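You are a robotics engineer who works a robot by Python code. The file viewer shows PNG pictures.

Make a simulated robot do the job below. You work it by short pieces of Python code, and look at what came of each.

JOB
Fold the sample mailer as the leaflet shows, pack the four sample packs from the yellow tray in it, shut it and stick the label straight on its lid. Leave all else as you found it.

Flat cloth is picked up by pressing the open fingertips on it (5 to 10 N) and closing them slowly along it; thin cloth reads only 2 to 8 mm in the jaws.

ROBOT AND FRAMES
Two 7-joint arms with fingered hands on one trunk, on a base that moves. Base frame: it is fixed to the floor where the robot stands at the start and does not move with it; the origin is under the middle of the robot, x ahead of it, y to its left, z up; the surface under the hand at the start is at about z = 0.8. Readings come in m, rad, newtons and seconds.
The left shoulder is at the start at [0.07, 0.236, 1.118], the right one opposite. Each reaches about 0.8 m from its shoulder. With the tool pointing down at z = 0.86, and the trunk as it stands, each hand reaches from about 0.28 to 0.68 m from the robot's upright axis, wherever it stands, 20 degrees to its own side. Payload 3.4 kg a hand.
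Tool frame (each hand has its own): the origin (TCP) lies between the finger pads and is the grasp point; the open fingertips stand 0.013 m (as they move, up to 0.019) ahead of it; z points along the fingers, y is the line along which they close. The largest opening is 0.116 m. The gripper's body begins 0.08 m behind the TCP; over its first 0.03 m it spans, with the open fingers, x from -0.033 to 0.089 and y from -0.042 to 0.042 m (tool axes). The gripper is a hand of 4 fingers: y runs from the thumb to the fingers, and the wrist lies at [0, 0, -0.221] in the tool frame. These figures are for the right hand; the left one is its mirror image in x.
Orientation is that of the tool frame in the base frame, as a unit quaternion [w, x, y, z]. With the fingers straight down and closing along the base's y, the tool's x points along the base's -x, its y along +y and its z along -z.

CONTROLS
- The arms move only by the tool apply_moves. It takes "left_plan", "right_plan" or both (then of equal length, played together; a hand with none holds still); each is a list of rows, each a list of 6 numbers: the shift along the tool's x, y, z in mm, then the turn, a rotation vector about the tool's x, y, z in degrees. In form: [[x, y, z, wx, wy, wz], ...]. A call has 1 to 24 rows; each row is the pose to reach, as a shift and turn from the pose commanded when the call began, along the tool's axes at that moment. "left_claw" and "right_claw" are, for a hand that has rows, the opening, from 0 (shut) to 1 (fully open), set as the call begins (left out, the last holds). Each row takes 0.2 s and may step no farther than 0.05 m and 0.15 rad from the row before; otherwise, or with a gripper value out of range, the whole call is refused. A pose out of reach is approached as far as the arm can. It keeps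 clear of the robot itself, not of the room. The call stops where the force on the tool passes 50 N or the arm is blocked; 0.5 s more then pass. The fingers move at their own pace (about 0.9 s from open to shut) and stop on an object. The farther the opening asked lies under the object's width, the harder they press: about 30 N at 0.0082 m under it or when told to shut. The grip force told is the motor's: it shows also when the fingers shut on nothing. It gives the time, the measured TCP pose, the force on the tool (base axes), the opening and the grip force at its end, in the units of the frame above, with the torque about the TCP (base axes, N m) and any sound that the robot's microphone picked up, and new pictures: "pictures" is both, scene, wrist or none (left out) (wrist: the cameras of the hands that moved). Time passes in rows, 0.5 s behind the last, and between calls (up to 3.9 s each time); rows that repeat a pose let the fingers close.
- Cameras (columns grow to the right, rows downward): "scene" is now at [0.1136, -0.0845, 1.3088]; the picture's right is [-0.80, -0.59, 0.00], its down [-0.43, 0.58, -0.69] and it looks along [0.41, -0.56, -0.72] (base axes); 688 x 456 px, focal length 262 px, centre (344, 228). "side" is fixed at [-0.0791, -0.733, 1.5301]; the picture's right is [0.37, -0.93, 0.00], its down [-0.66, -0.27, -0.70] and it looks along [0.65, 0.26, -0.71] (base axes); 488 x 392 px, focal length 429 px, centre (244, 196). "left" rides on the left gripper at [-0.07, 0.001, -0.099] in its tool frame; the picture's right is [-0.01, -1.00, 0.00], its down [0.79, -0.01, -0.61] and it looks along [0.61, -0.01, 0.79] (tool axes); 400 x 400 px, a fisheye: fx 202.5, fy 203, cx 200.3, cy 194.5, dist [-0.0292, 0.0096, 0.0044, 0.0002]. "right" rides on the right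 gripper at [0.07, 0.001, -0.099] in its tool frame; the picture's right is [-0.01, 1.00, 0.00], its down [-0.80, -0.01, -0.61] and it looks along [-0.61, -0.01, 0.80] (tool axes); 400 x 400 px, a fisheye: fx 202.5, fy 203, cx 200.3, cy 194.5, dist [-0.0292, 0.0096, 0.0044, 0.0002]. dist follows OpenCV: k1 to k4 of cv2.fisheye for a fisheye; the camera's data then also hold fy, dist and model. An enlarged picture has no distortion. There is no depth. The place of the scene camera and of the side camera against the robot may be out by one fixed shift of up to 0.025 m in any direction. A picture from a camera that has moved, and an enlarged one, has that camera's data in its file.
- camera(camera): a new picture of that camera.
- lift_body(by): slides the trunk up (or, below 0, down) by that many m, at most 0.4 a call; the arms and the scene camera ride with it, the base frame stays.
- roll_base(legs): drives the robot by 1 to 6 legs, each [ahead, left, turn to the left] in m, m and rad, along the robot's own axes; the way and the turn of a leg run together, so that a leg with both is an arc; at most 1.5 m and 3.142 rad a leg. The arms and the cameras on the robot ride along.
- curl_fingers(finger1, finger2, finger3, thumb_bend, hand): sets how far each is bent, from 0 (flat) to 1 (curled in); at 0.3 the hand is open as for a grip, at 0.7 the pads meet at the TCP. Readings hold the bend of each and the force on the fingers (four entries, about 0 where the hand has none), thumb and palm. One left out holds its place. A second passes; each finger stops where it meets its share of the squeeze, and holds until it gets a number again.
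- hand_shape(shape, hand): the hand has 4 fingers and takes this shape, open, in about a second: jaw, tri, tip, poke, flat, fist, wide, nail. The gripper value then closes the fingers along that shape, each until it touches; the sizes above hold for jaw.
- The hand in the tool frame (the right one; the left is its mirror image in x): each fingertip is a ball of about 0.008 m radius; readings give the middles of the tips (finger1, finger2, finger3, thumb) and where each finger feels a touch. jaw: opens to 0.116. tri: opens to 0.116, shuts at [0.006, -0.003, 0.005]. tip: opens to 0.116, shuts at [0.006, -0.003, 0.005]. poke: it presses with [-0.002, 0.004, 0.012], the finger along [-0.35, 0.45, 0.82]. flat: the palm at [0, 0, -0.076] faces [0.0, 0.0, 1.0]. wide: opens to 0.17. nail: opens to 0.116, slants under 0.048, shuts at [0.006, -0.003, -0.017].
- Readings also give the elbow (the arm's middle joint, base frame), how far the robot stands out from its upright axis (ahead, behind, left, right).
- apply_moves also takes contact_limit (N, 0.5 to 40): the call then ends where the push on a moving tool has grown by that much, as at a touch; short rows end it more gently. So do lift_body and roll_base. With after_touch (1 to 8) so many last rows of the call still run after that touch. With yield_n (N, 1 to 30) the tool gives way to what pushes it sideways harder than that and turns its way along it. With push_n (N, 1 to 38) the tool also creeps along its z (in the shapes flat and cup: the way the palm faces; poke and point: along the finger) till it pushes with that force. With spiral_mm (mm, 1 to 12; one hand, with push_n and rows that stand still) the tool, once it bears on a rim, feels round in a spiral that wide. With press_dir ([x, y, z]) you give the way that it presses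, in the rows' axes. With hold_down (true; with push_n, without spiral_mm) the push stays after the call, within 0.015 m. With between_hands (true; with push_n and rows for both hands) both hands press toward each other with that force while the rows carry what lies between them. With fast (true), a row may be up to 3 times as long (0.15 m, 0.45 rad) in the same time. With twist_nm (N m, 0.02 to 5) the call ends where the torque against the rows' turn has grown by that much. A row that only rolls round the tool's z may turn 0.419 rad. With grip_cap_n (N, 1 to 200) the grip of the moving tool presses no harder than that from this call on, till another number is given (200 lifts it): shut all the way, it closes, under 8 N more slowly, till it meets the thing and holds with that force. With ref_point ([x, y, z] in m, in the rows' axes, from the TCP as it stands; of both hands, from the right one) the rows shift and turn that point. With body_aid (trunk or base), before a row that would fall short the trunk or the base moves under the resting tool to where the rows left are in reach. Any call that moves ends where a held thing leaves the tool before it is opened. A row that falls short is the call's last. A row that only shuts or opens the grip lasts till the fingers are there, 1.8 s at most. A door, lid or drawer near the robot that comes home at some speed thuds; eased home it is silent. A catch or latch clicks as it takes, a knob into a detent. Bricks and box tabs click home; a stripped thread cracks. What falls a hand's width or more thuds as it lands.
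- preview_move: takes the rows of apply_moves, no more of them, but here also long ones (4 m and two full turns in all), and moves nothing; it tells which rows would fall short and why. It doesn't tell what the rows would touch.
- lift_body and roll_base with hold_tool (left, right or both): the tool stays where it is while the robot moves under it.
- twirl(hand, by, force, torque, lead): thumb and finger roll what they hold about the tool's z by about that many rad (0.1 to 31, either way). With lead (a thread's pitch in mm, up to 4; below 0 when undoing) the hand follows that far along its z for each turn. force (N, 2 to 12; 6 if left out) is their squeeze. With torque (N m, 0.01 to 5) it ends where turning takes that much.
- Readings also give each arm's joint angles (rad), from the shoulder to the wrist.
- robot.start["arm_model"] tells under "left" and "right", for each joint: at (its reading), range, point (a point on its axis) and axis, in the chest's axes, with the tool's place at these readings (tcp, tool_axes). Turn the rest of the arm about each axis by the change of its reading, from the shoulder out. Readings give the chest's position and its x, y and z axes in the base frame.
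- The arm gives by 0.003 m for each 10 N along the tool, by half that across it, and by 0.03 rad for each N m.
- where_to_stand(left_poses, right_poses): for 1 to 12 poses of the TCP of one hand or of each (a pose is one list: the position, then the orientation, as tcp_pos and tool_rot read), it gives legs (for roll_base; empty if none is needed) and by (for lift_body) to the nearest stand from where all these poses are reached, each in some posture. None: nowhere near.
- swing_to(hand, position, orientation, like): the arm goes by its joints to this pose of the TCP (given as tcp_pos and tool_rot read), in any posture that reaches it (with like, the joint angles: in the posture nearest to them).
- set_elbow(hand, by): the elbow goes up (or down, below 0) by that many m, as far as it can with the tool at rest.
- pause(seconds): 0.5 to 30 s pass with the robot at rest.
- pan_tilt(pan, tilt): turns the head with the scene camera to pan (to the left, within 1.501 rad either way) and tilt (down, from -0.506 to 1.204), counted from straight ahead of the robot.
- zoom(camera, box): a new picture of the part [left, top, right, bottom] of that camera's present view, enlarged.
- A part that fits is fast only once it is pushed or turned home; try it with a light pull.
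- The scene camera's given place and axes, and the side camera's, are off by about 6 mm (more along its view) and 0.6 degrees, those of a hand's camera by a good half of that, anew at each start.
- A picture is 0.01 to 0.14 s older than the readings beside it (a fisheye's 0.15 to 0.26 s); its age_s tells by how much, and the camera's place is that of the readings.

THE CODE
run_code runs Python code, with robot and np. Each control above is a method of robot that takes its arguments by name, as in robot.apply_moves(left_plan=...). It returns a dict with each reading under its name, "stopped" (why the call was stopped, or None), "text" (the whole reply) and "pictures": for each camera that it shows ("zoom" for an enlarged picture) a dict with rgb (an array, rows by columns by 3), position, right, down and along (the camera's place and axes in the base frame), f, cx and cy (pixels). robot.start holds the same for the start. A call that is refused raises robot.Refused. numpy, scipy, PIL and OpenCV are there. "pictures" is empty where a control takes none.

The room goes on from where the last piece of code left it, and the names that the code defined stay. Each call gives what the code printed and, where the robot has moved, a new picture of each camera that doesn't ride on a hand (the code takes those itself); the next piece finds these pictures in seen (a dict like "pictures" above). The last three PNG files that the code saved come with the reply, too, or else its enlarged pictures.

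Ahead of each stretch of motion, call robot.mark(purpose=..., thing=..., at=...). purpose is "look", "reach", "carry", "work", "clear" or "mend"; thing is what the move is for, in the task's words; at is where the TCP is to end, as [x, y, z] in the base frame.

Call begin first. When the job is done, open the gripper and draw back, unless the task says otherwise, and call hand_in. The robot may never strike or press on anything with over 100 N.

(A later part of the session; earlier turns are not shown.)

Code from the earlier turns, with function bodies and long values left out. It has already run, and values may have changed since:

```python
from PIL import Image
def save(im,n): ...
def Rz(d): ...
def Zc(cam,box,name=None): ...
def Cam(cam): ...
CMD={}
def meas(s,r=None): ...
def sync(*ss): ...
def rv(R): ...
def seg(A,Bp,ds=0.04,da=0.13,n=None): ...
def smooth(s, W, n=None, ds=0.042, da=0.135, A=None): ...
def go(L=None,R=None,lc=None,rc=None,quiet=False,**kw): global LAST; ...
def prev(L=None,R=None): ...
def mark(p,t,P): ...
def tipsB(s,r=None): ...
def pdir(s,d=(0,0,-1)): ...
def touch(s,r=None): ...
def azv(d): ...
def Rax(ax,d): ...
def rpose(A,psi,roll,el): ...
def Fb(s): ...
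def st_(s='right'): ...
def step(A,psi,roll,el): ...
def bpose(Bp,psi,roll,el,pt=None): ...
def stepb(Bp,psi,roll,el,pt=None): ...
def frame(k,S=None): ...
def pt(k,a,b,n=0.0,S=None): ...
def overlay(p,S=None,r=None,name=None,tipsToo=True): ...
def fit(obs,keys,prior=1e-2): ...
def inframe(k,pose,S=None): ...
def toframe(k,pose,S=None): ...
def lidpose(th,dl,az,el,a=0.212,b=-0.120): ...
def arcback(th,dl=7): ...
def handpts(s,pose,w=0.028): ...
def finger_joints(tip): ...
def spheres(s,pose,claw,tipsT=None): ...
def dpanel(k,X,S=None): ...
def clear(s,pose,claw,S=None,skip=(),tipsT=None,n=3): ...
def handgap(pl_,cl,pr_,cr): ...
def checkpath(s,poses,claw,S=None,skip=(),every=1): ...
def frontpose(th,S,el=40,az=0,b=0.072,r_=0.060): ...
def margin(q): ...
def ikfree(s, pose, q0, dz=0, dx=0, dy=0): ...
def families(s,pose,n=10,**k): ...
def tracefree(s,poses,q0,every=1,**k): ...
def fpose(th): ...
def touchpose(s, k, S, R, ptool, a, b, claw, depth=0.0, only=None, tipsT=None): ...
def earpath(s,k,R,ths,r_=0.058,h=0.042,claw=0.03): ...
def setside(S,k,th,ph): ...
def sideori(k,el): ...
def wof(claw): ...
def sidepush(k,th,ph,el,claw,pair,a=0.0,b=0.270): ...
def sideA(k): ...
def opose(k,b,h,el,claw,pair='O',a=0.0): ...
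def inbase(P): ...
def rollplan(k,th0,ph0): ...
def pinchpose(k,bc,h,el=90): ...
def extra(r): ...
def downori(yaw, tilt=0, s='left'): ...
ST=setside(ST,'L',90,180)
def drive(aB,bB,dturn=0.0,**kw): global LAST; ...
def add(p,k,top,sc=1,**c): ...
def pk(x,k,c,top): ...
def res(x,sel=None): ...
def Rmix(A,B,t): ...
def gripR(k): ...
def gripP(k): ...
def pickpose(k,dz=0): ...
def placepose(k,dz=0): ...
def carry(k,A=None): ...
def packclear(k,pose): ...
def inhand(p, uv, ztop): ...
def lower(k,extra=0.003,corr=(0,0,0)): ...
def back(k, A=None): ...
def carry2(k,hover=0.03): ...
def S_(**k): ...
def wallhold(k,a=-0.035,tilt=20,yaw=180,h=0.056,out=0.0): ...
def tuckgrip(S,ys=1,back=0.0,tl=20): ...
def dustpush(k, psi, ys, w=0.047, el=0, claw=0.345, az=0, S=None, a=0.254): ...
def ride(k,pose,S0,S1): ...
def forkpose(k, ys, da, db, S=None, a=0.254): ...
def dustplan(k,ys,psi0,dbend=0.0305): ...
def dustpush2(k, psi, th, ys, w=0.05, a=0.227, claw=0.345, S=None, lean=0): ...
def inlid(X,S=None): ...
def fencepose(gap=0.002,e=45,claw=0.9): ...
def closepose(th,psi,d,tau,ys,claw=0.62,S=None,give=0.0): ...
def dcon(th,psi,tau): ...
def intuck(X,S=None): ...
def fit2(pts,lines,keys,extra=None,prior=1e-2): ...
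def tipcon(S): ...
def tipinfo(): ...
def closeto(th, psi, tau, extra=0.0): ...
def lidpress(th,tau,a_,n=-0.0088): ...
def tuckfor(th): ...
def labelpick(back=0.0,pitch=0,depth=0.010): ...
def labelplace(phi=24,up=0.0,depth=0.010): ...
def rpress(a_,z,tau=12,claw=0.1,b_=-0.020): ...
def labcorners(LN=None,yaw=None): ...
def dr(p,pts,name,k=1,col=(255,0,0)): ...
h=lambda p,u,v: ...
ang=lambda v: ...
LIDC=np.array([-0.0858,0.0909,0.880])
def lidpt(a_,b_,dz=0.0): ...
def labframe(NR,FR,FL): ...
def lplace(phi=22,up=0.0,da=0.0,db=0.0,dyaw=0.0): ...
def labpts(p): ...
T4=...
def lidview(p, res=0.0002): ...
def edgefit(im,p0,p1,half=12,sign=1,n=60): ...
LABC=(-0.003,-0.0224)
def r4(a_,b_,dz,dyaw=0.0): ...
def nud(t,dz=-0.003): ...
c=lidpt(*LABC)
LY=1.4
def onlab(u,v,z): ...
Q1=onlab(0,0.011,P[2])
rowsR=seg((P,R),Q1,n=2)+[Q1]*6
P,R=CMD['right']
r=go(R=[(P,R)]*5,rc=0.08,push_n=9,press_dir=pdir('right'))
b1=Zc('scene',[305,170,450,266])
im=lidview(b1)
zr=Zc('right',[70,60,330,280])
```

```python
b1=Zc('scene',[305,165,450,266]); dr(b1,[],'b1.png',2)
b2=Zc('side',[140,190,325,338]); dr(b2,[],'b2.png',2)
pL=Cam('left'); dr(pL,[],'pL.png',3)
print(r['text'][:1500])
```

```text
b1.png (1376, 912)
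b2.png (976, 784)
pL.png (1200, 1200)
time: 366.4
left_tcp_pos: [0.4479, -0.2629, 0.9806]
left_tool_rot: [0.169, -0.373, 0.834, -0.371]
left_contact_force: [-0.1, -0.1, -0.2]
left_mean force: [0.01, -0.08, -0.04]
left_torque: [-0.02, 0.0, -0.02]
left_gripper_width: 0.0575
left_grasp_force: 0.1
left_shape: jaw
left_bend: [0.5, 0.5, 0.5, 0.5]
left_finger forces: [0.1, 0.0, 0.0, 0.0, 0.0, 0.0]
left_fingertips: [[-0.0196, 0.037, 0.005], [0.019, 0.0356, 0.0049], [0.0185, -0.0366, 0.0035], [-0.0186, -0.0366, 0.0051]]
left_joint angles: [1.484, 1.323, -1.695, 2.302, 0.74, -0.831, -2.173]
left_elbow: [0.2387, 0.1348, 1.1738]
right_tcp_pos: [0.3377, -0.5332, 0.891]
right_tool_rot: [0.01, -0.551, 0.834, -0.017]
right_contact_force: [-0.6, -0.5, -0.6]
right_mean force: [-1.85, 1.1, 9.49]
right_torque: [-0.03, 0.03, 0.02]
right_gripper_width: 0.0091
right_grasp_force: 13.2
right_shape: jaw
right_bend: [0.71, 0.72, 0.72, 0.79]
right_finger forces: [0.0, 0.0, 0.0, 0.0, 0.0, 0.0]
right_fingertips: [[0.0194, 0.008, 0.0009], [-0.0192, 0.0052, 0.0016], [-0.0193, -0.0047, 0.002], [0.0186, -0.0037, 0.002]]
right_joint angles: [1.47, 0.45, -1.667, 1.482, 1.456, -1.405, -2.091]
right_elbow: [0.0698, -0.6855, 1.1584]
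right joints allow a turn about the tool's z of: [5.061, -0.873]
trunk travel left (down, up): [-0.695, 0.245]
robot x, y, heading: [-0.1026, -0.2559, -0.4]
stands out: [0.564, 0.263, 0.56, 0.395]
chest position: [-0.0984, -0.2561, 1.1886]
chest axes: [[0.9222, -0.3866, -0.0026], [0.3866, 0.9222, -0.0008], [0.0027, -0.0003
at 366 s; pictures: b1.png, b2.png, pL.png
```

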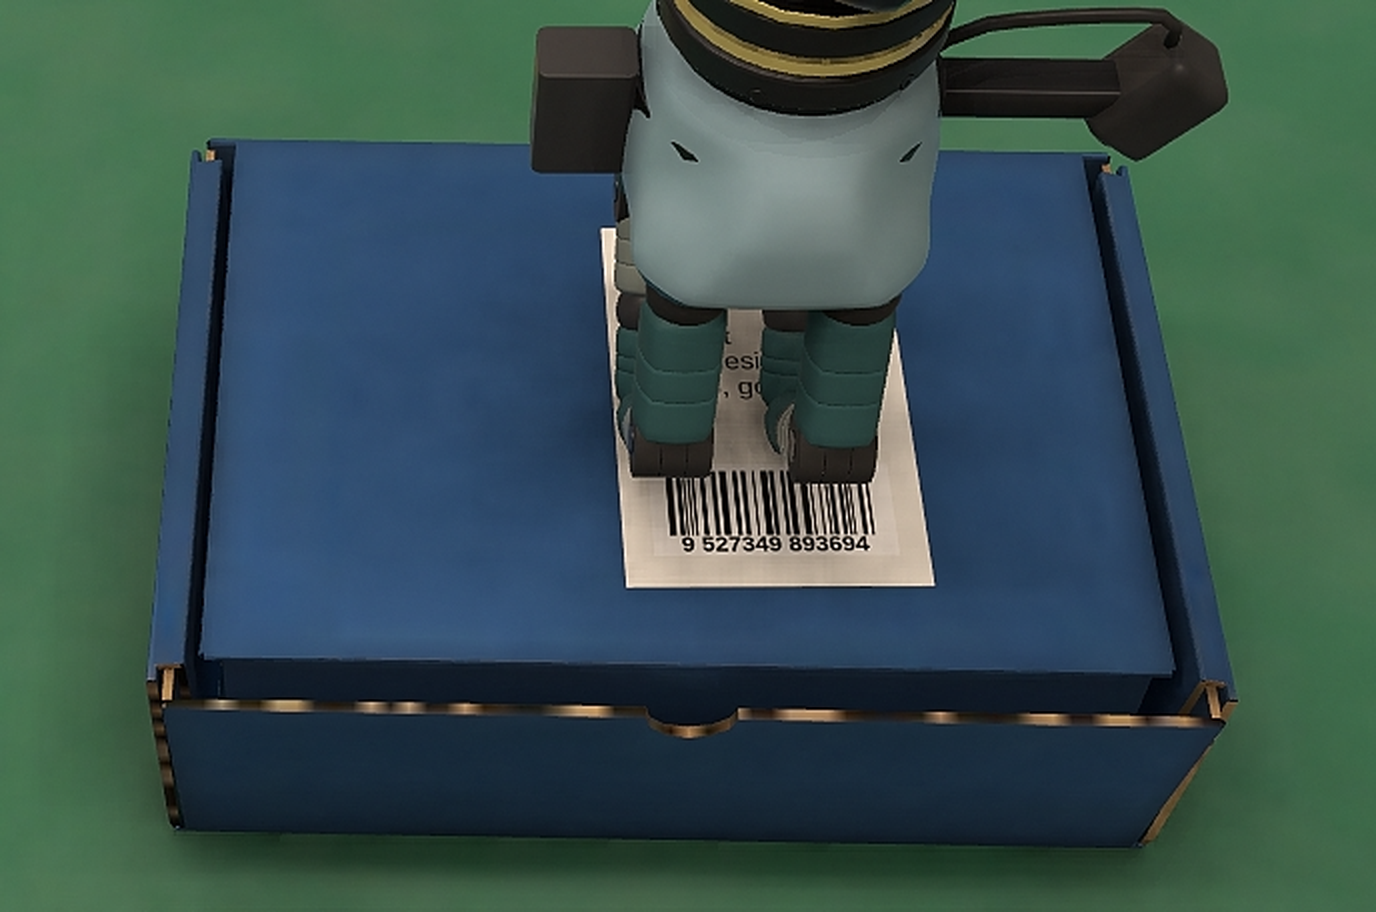

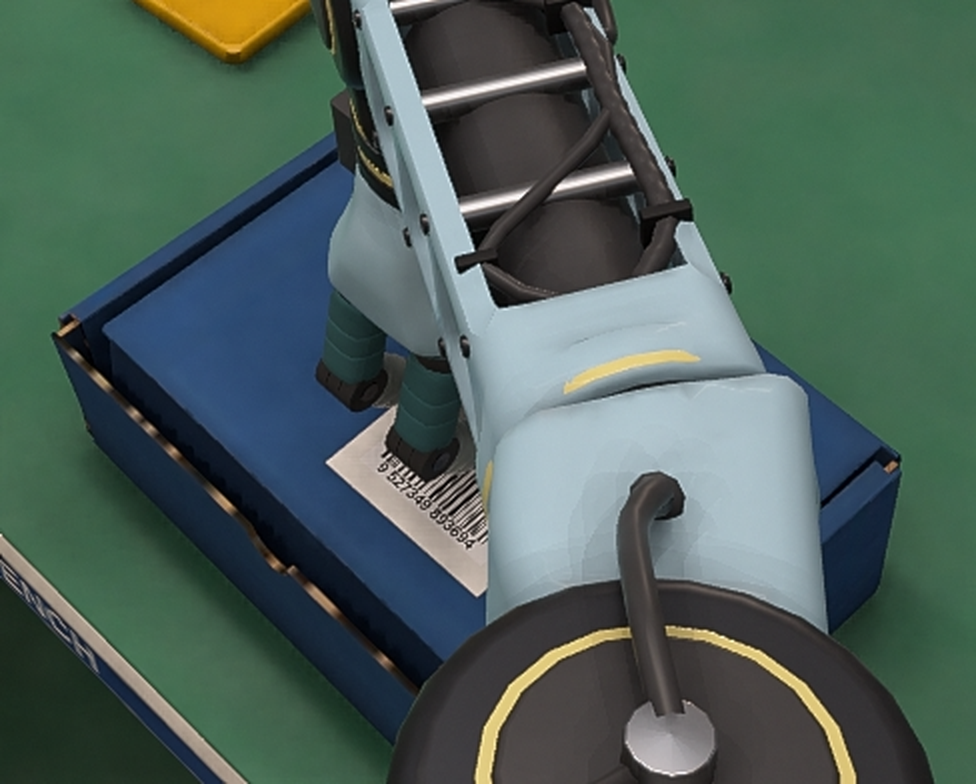

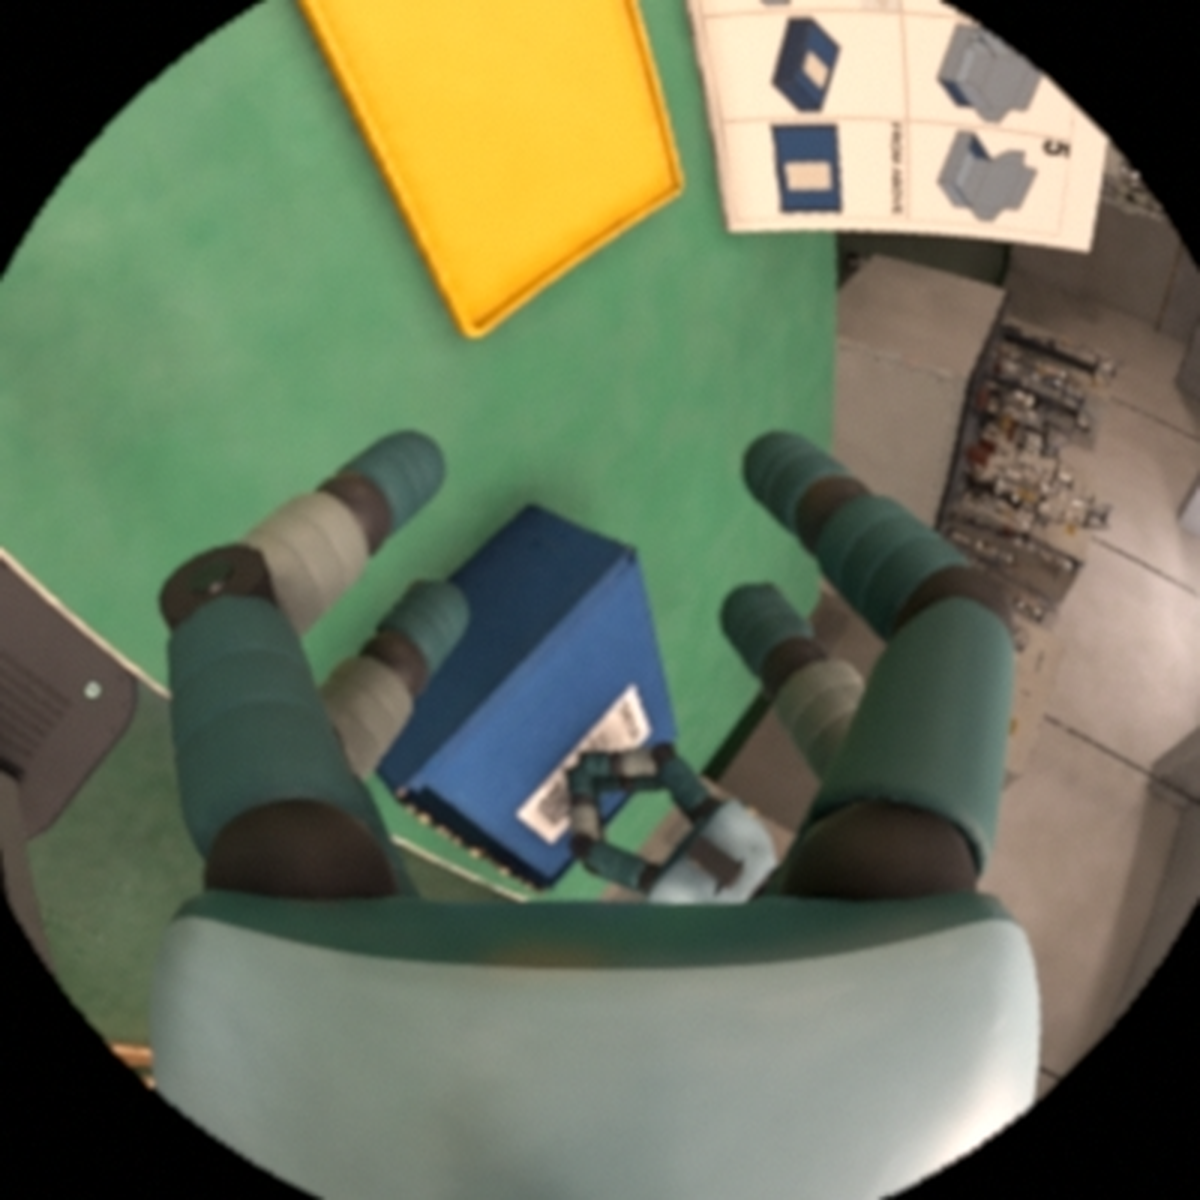

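```python
sync('right'); P,R=CMD['right']; u=azv(ST['yaw'])
rowsR=[(P+np.array([0,0,-0.002]),R)]*5+[(P-u*d+np.array([0,0,-0.002]),R) for d in (0.002,0.004,0.006,0.008,0.0095)]
mark('mend','lid of the mailer',rowsR[-1][0])
r=go(R=rowsR,push_n=9,press_dir=pdir('right'))
print(meas('right')[0]-P,tipsB('right'))
b1=Zc('scene',[305,165,450,266]); im=lidview(b1); save(im,'lv.png')
b2=Zc('side',[140,190,325,338]); dr(b2,[],'b2.png',2)
```

```text
t 369.0 stopped None
left P [-0.0914  0.3716  0.9805] z [ 0.7  -0.24 -0.67] y [-0.63  0.23 -0.74] F [-0.5 -0.3 -0.2] w 0.0575 g 0.1 ff [0.0, 0.0, 0.0, 0.0, 0.1, 0.0]
right P [-0.0974  0.0814  0.8928] z [ 0.04 -0.   -1.  ] y [-1.    0.02 -0.04] F [1.7 0.6 6.7] w 0.0082 g 0.0 ff [2.8, 3.8, 0.1, 0.1, 0.1, 0.0]
  > right joints allow a turn about the tool's z of: [5.061, -0.873]
[-0.00627109  0.00186908  0.0018    ] [[-0.11087621  0.06253837  0.887069  ]
 [-0.10987279  0.10082732  0.88697049]
 [-0.08411212  0.09972423  0.88811546]
 [-0.08470091  0.06212884  0.88812998]]
b2.png (976, 784)
at 369 s; pictures: scene, side, lv.png, b2.png
```

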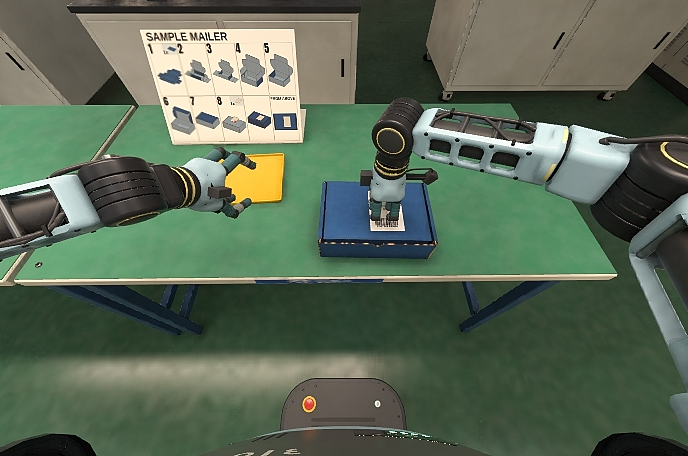

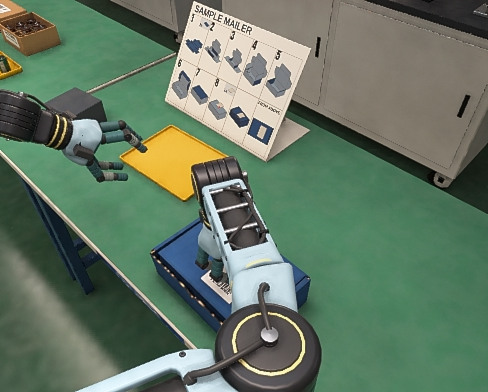

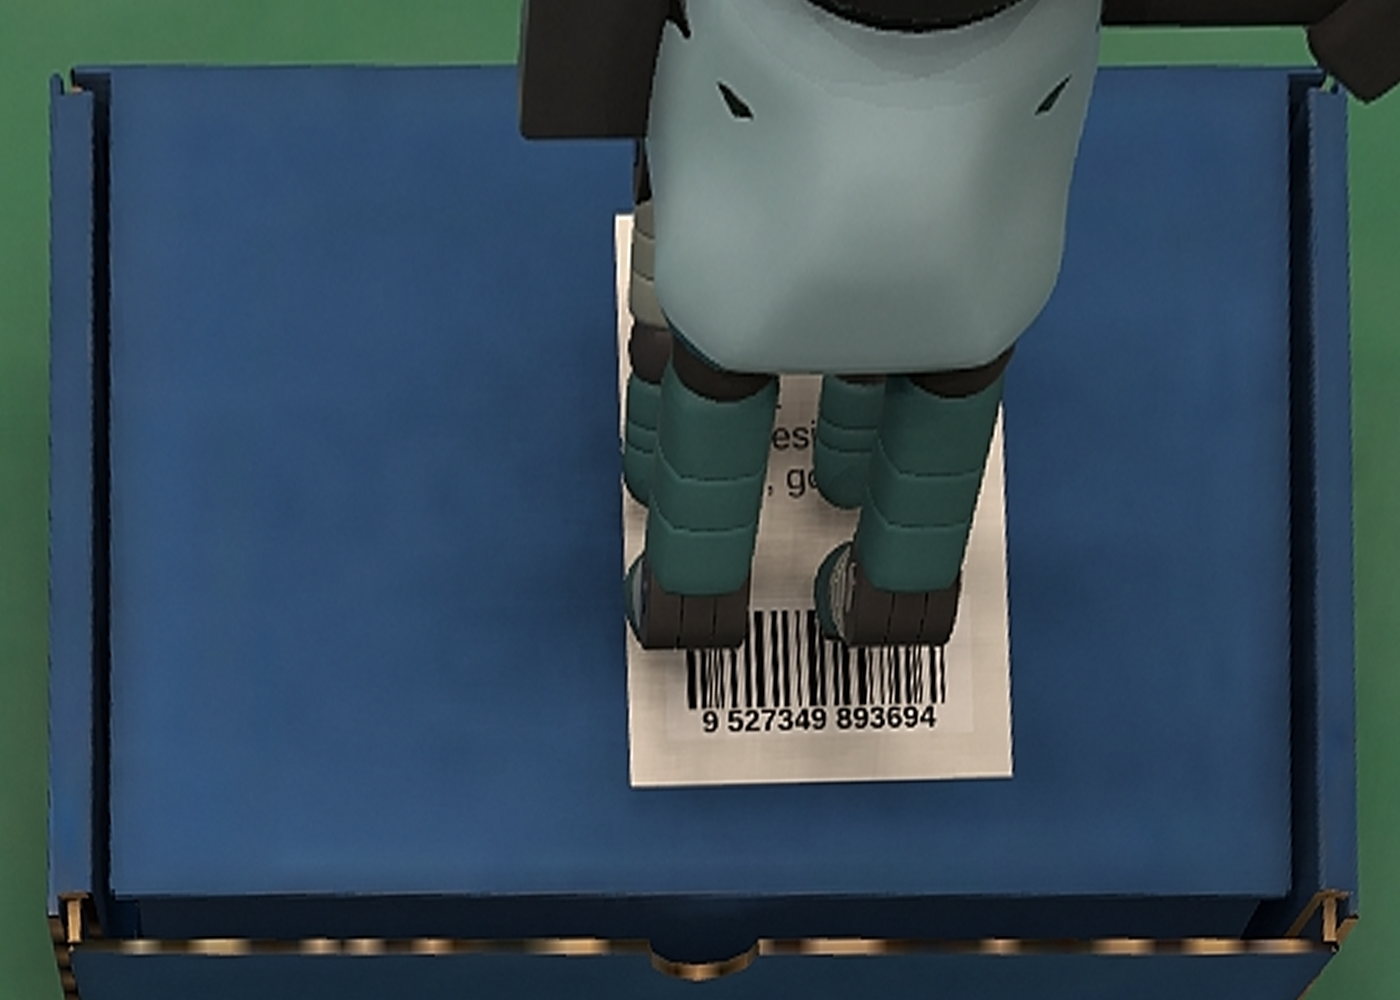

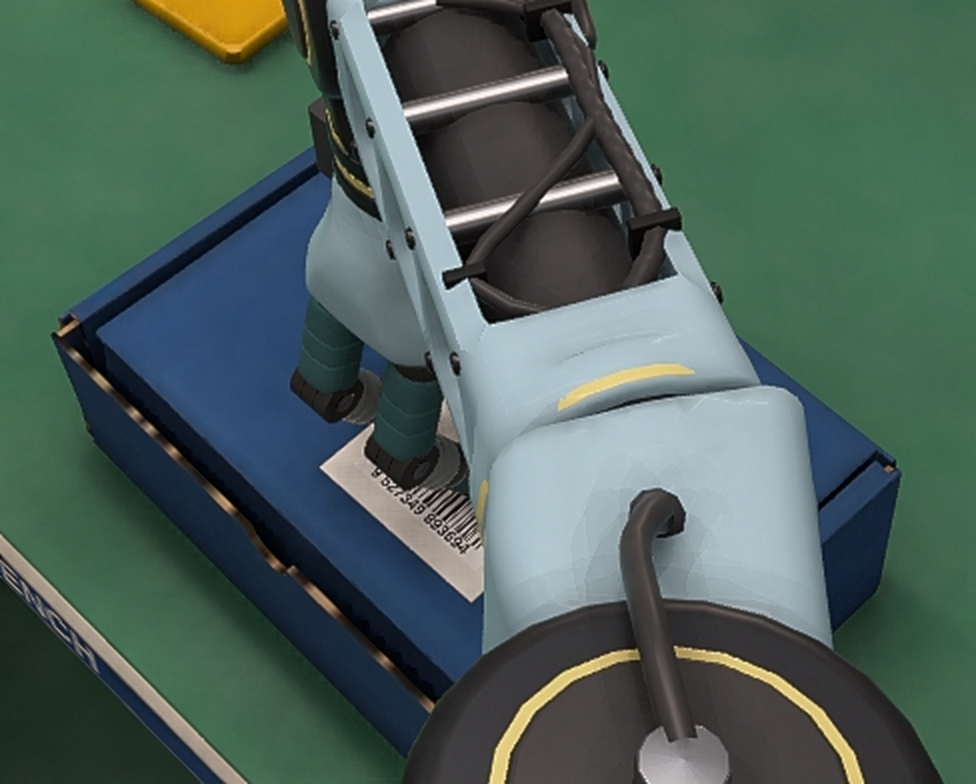

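```python
sync('right'); P,R=CMD['right']
rowsR=[(P-u*d,R) for d in (0.0,0.0015,0.003,0.0045,0.006,0.0075,0.008)]
mark('mend','lid of the mailer',rowsR[-1][0])
r=go(R=rowsR,push_n=9,press_dir=pdir('right'))
print(meas('right')[0]-P,tipsB('right'))
b1=Zc('scene',[305,165,450,266]); im=lidview(b1); save(im,'lv.png')
b2=Zc('side',[140,190,325,338]); dr(b2,[],'b2.png',2)
```

```text
t 370.8 stopped None
left P [-0.0915  0.3716  0.9805] z [ 0.7  -0.24 -0.67] y [-0.63  0.23 -0.74] F [ 0.2 -0.4  0.8] w 0.0575 g 0.1 ff [0.0, 0.1, 0.1, 0.0, 0.0, 0.0]
right P [-0.1062  0.082   0.8923] z [ 0.04 -0.   -1.  ] y [-1.    0.01 -0.04] F [ 1.7 -0.2  8.7] w 0.0086 g 0.0 ff [3.1, 3.9, 0.0, 0.0, 1.4, 0.1]
  > right joints allow a turn about the tool's z of: [5.061, -0.873]
[-0.00875017  0.00053337 -0.0005    ] [[-0.11858131  0.06312878  0.88651113]
 [-0.11864534  0.10133334  0.88642768]
 [-0.09288479  0.10027401  0.88761582]
 [-0.09341176  0.06267775  0.88767308]]
b2.png (976, 784)
at 371 s; pictures: scene, side, lv.png, b2.png
```

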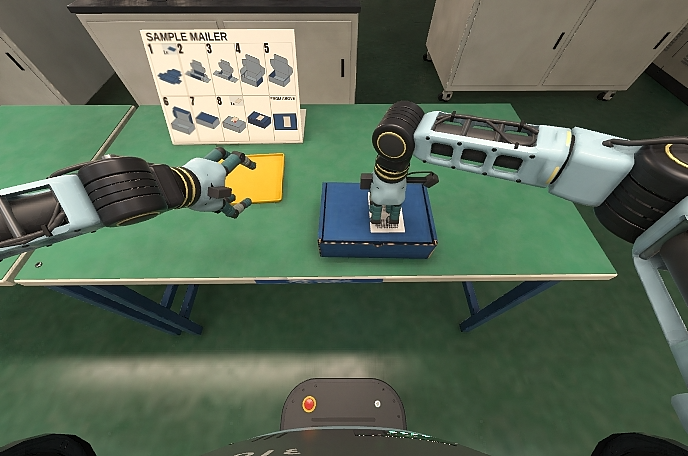

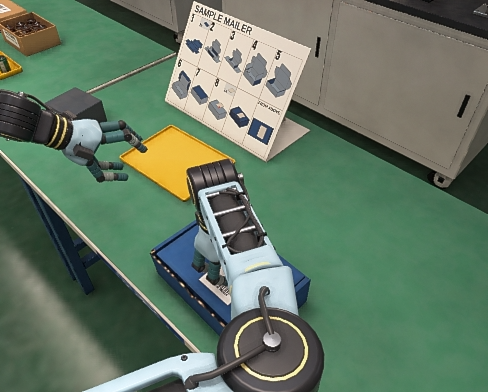

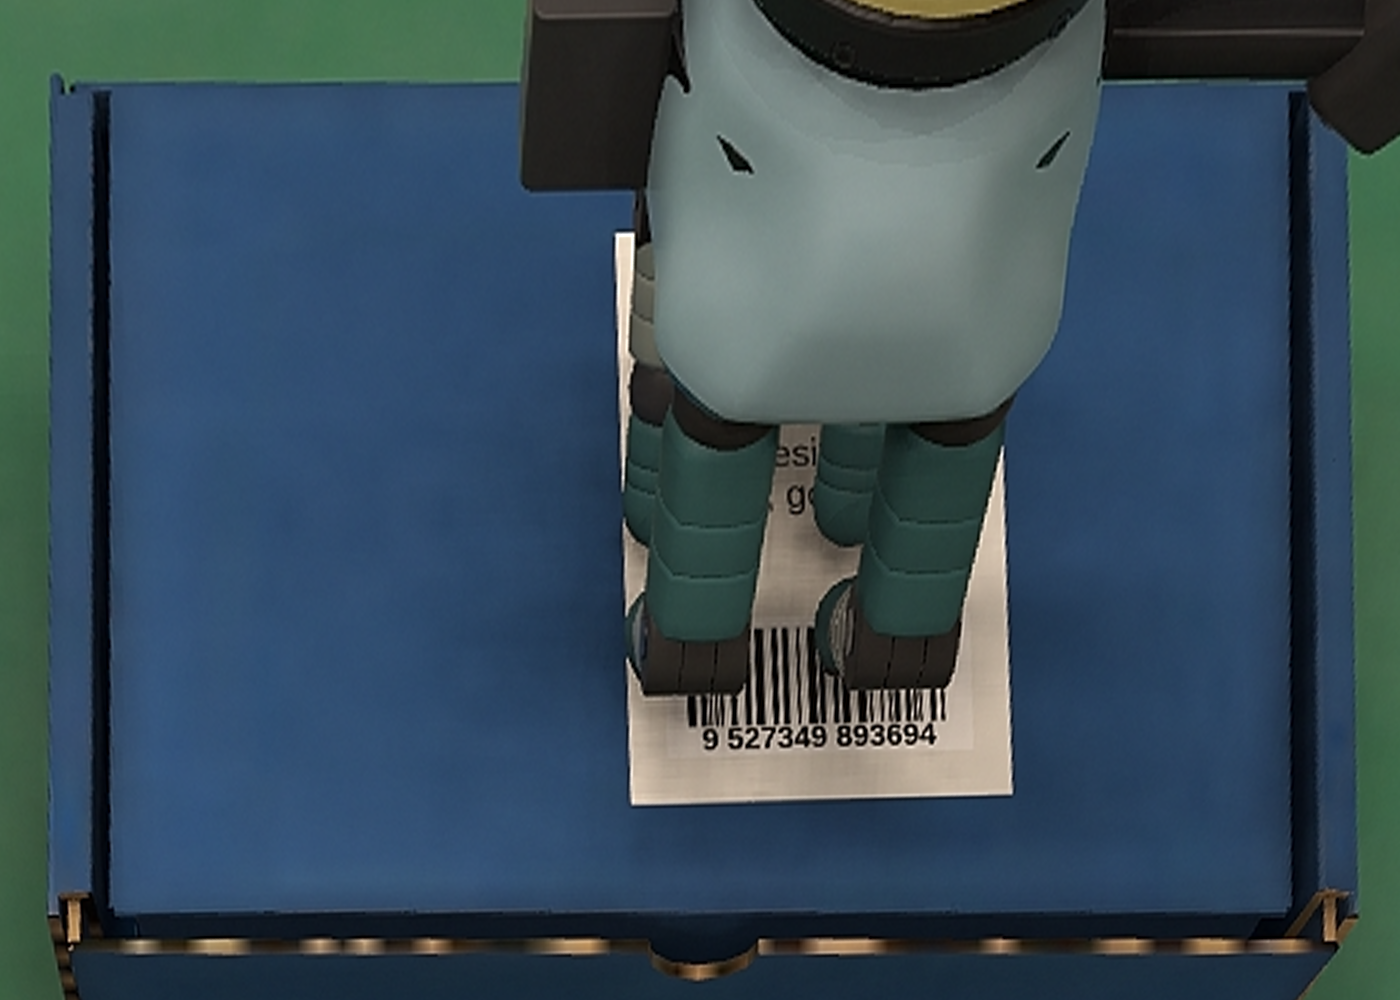

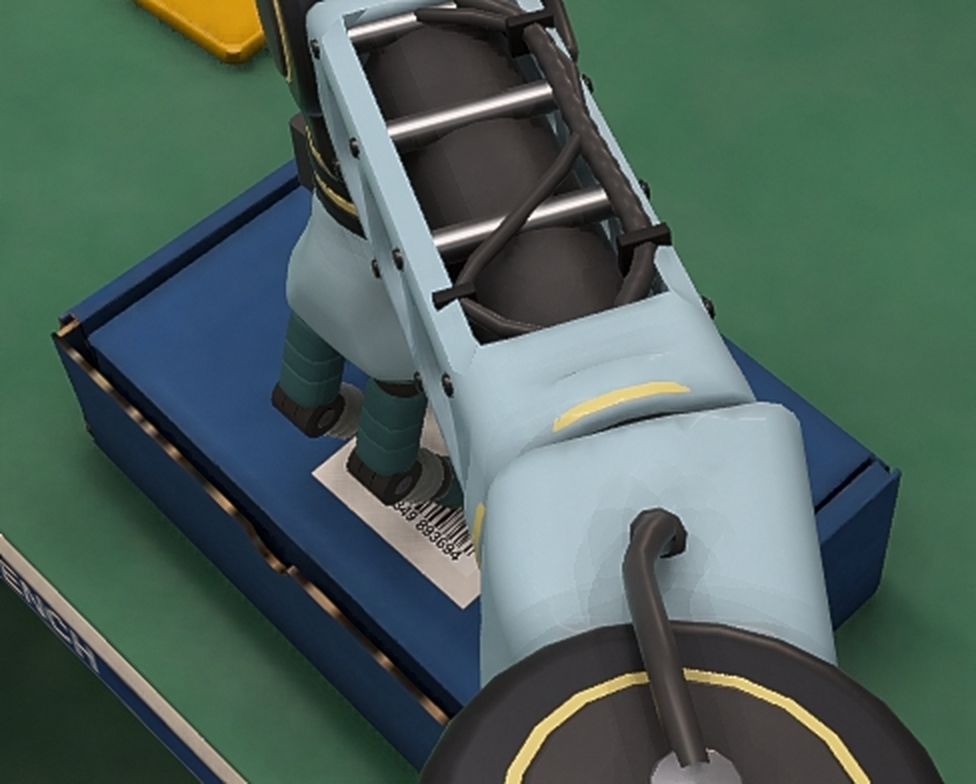

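```python
sync('right'); P,R=CMD['right']
a0=(Rz(ST['yaw']).T@(P-LIDC))[0]
def dab(u_,up):
    p=onlab(u_,-0.011,0)[0]; a1=(Rz(ST['yaw']).T@(p-LIDC))[0]; p[2]=P[2]+0.036*(a1-a0)+up; return (p,R)
rowsR=[(P+np.array([0,0,0.007]),R),(P+np.array([0,0,0.013]),R)]
for k,u_ in enumerate((-0.038,0.0,0.038)):
    rowsR+=[dab(u_,0.014),dab(u_,0.007),dab(u_,0.0),dab(u_,0.0)]
    if k<2: rowsR+=[dab(u_,0.007),dab(u_,0.013)]
print(len(rowsR),[np.round(p[0],4).tolist() for p in rowsR[2::6]])
mark('work','label',rowsR[-1][0])
r=go(R=rowsR)
print(tipsB('right'))
b1=Zc('scene',[305,165,450,266]); im=lidview(b1); save(im,'lv.png')
```

```text
18 [[-0.1278, 0.0579, 0.9055], [-0.0898, 0.0576, 0.9069], [-0.0518, 0.0573, 0.9083]]
t 374.6 stopped None
left P [-0.0927  0.3716  0.9804] z [ 0.7  -0.24 -0.67] y [-0.63  0.23 -0.74] F [ 0.4  0.5 -0.2] w 0.0575 g 0.1 ff [0.0, 0.1, 0.0, 0.0, 0.0, 0.0]
right P [-0.0526  0.0582  0.8944] z [ 0.04 -0.   -1.  ] y [-1.    0.01 -0.04] F [-0.4 -1.5  5.6] w 0.0087 g 0.0 ff [2.1, 2.0, 0.2, 0.1, 2.1, 0.1]
  > right joints allow a turn about the tool's z of: [5.236, -0.698]
[[-0.06668607  0.03901323  0.88929128]
 [-0.06559658  0.07680472  0.89019448]
 [-0.03998081  0.07694567  0.89044408]
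 [-0.03988243  0.03893826  0.88979059]]
at 375 s; pictures: scene, side, lv.png
```

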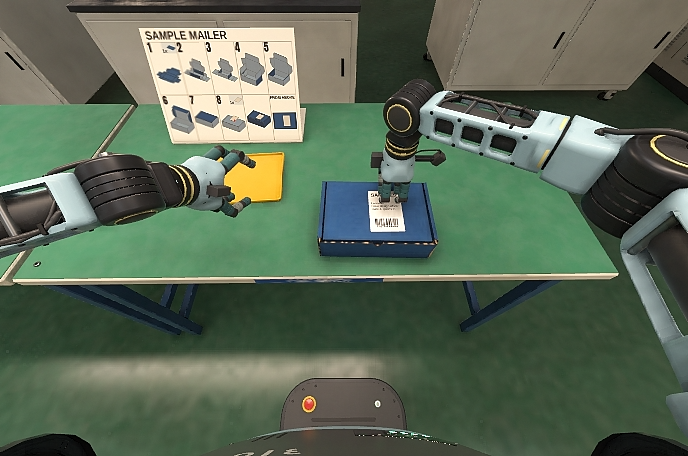

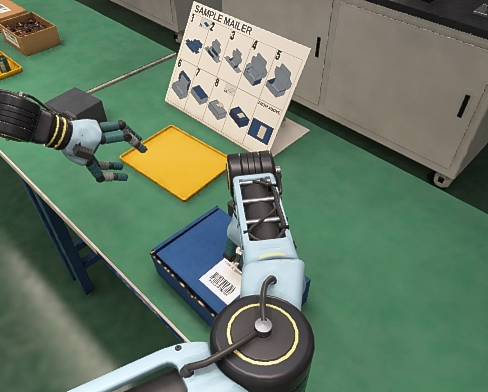

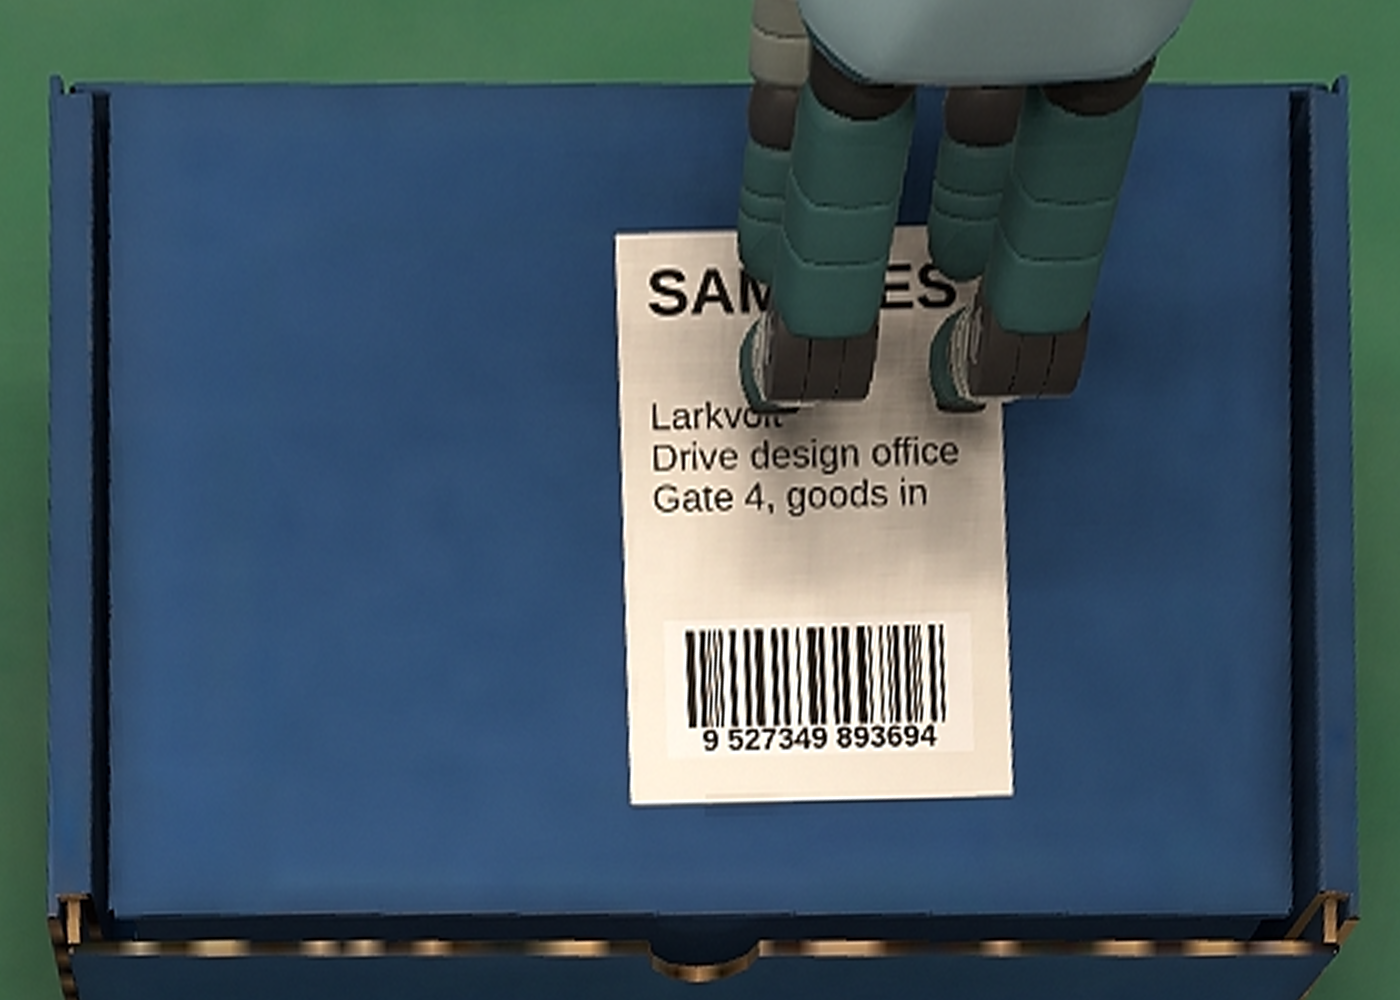

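```python
sync(); P,R=CMD['right']
up=[(P+np.array([0,0,z]),R) for z in (0.010,0.030)]
Rend=(np.array([-0.17,-0.20,1.01]),R)
Rc=smooth('right',[(P+np.array([-0.015,-0.05,0.075]),R),Rend],A=up[-1],ds=0.04)
Pl,Rl=CMD['left']; Lend2=(Pl+np.array([-0.025,0.05,0.04]),Rl)
Lc=seg((Pl,Rl),Lend2,n=len(Rc))
rr=prev(L=[(Pl,Rl)]*2+Lc,R=up+Rc)
if 'every row is in reach' in rr['text']:
    mark('clear','mailer',Rend[0])
    go(R=up,quiet=True)
    r=go(L=Lc,R=Rc,lc=1.0,rc=1.0)
    b1=Zc('scene',[305,165,450,266]); im=lidview(b1); save(im,'lv.png')
    b2=Zc('side',[140,190,325,338]); dr(b2,[],'b2.png',2)
    pR=Cam('right'); dr(pR,[],'pR.png',3)
```

```text
every row is in reach
left fingertips at the last pose, as now bent (base frame): [[0.441, -0.179, 0.99], [0.417, -0.208, 0.99], [0.452, -0.24, 1.045], [0.478, -0.212, 1.045]]
right fingertips at the last pose, as now bent (base frame): [[0.139, -0.777, 1.0], [0.154, -0.742, 1.001], [0.177, -0.751, 1.001], [0.163, -0.787, 1.001]]
OFF right [-0.0009 -0.0036 -0.0026] [ 0.002  0.001 -0.002]
t 378.6 stopped None
left P [-0.1166  0.4213  1.0203] z [ 0.7  -0.25 -0.67] y [-0.63  0.23 -0.74] F [-0.1  0.1 -0.8] w 0.1157 g 0.0 ff [0.1, 0.1, 0.0, 0.0, 0.0, 0.0]
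right P [-0.1709 -0.2036  1.0074] z [ 0.04 -0.   -1.  ] y [-1.    0.02 -0.04] F [-0.7  0.1 -0.2] w 0.1158 g 0.0 ff [0.1, 0.1, 0.0, 0.0, 0.0, 0.0]
  > left joints allow a turn about the tool's z of: [0.524, -5.411]
  > right joints allow a turn about the tool's z of: [5.585, -0.349]
b2.png (976, 784)
pR.png (1200, 1200)
at 379 s; pictures: scene, side, lv.png, b2.png, pR.png
```

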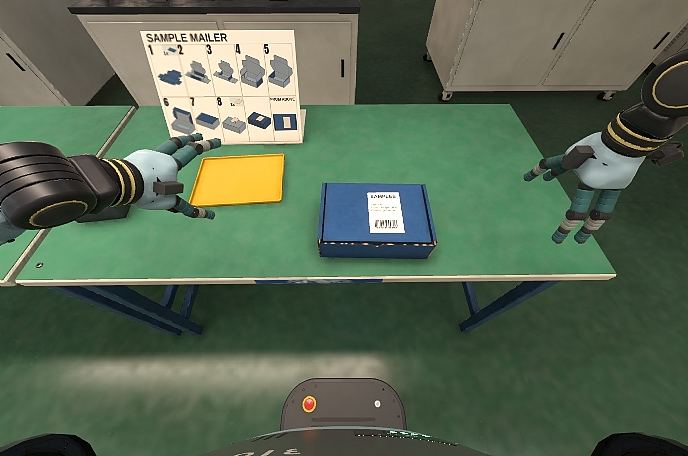

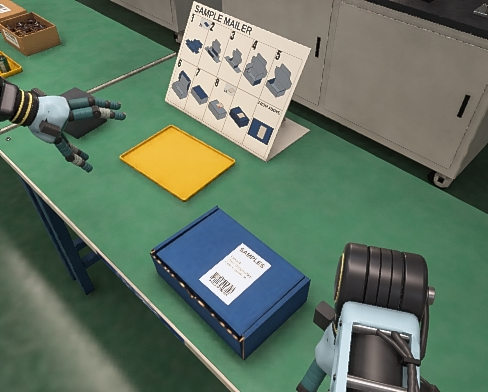

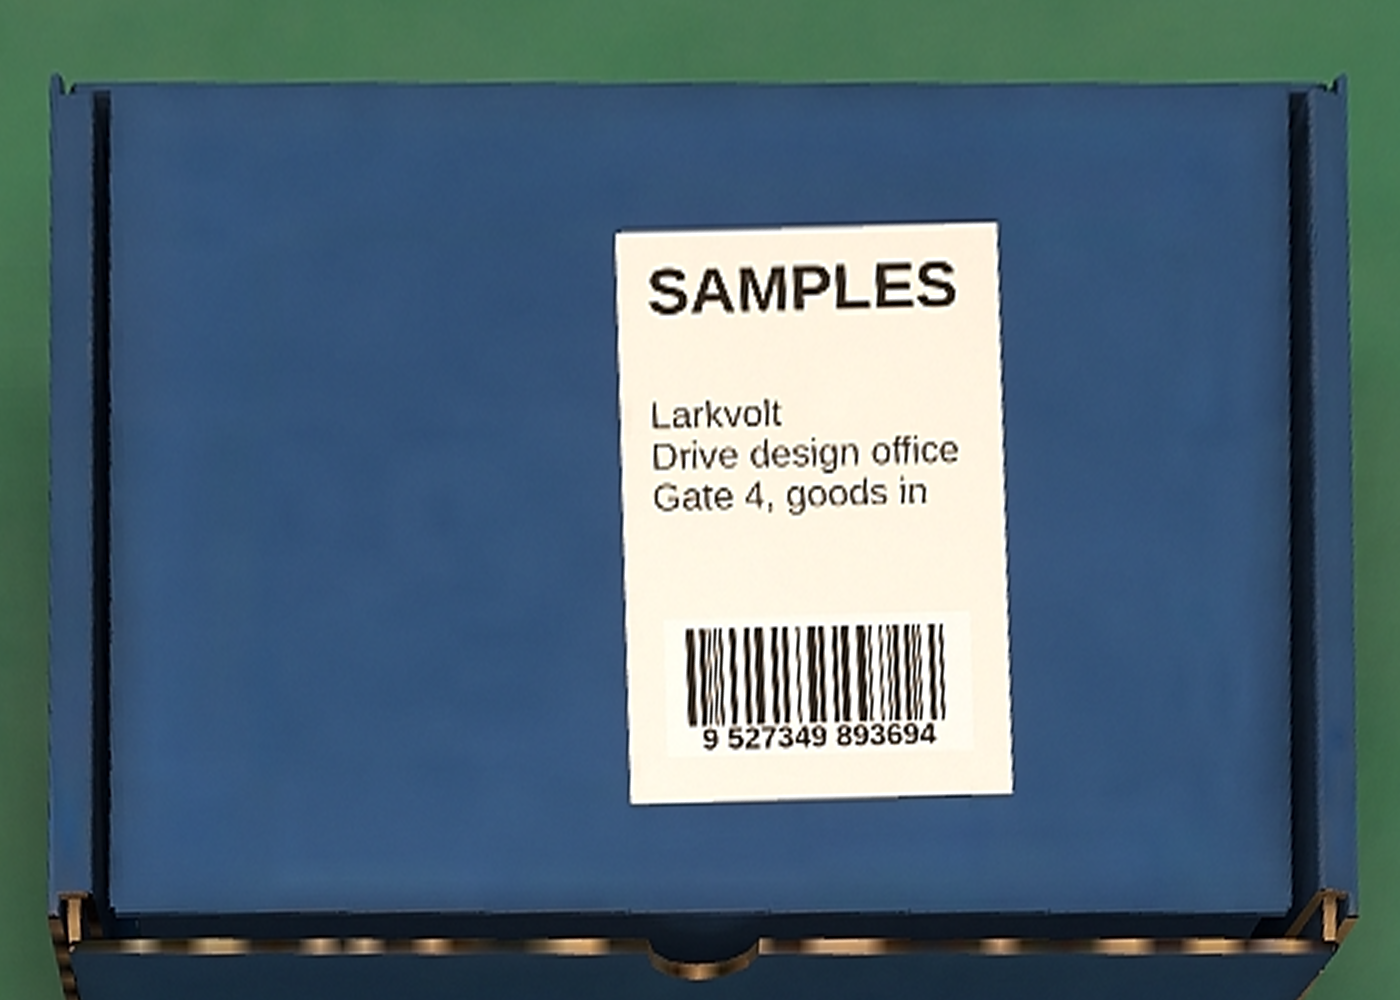

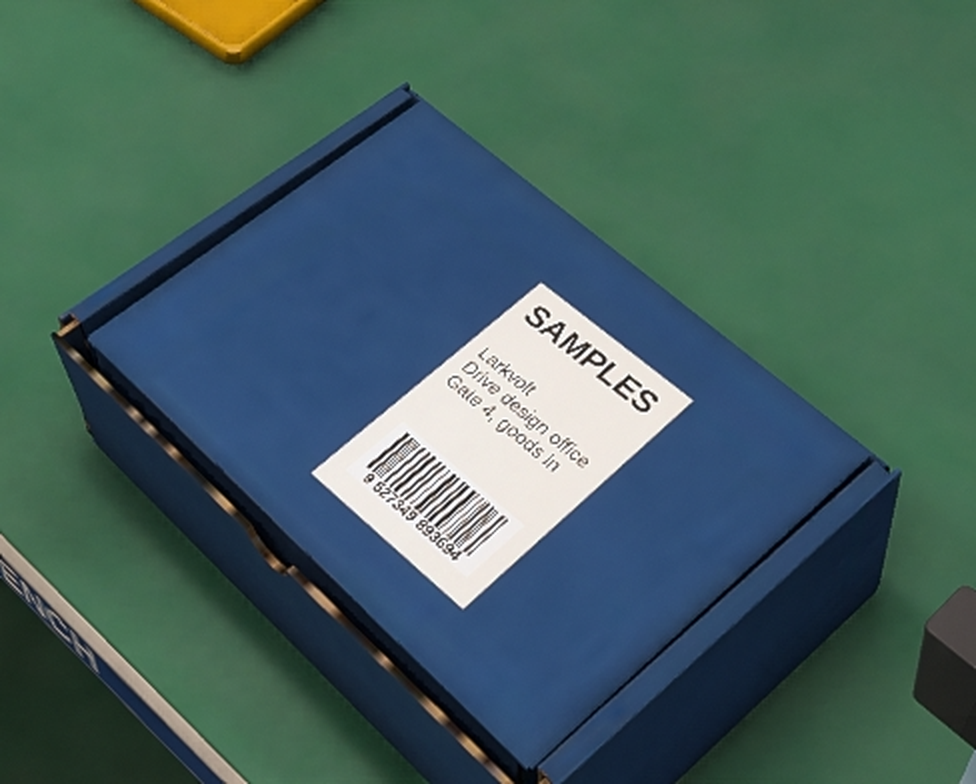

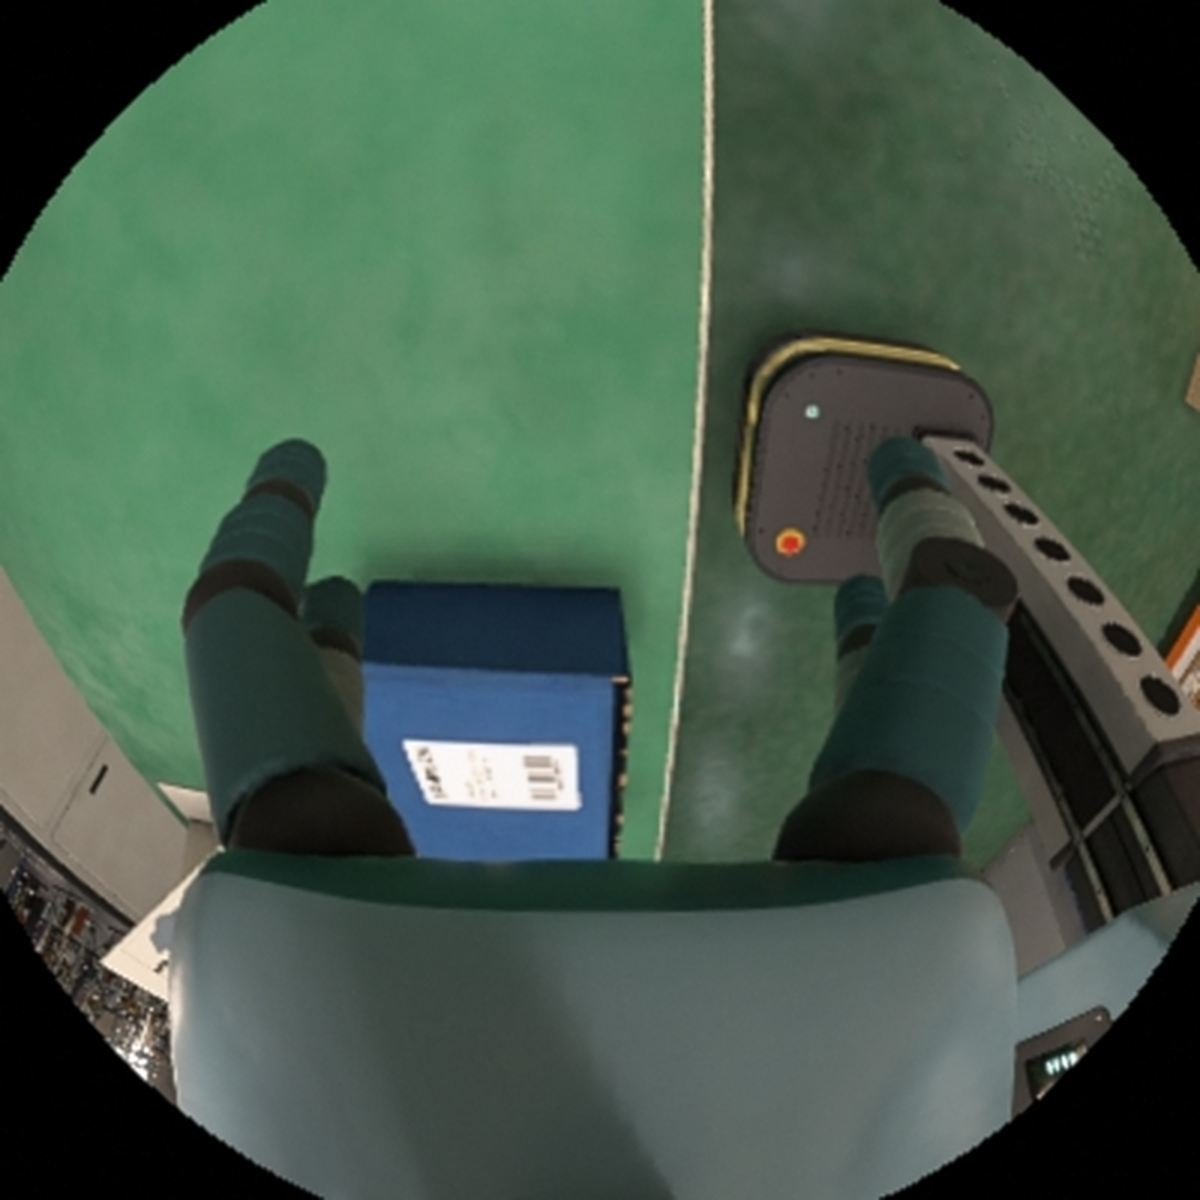

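```python
b1=Zc('scene',[305,165,450,266]); im=lidview(b1)
E={'labL':((617,270),(630,770)),'labR':((999,260),(1012,760)),'labF':((650,232),(970,223)),'labN':((660,803),(980,795)),'lidL':((110,130),(113,870)),'lidR':((1288,130),(1292,870)),'lidB':((150,84),(1250,86)),'lidF':((150,911),(1250,914))}
for k,(p0,p1) in E.items():
    m,d,n=edgefit(im,p0,p1,half=7,sign=0); a=np.degrees(np.arctan2(d[0],d[1])) if abs(d[1])>0.7 else -np.degrees(np.arctan2(d[1],d[0])); print(k,np.round(m,1),round(float(a),2),n)
s0=robot.start['pictures']['side']['rgb']; s1=robot.camera(camera='side')['pictures']['side']['rgb']
save(np.array(Image.fromarray(np.hstack([s0,s1])).resize((1464,588))),'cmp.png')
```

```text
labL [622.7 520. ] 1.56 60
labR [1004.5  514.1] 1.56 59
labF [814.2 226.9] 1.76 54
labN [814.6 798.3] 1.79 58
lidL [109.4 473.5] 0.0 52
lidR [1289.7  500.2] 0.15 56
lidB [700.   82.2] -0.04 60
lidF [710.  911.9] 0.0 58
at 379 s; pictures: cmp.png
```

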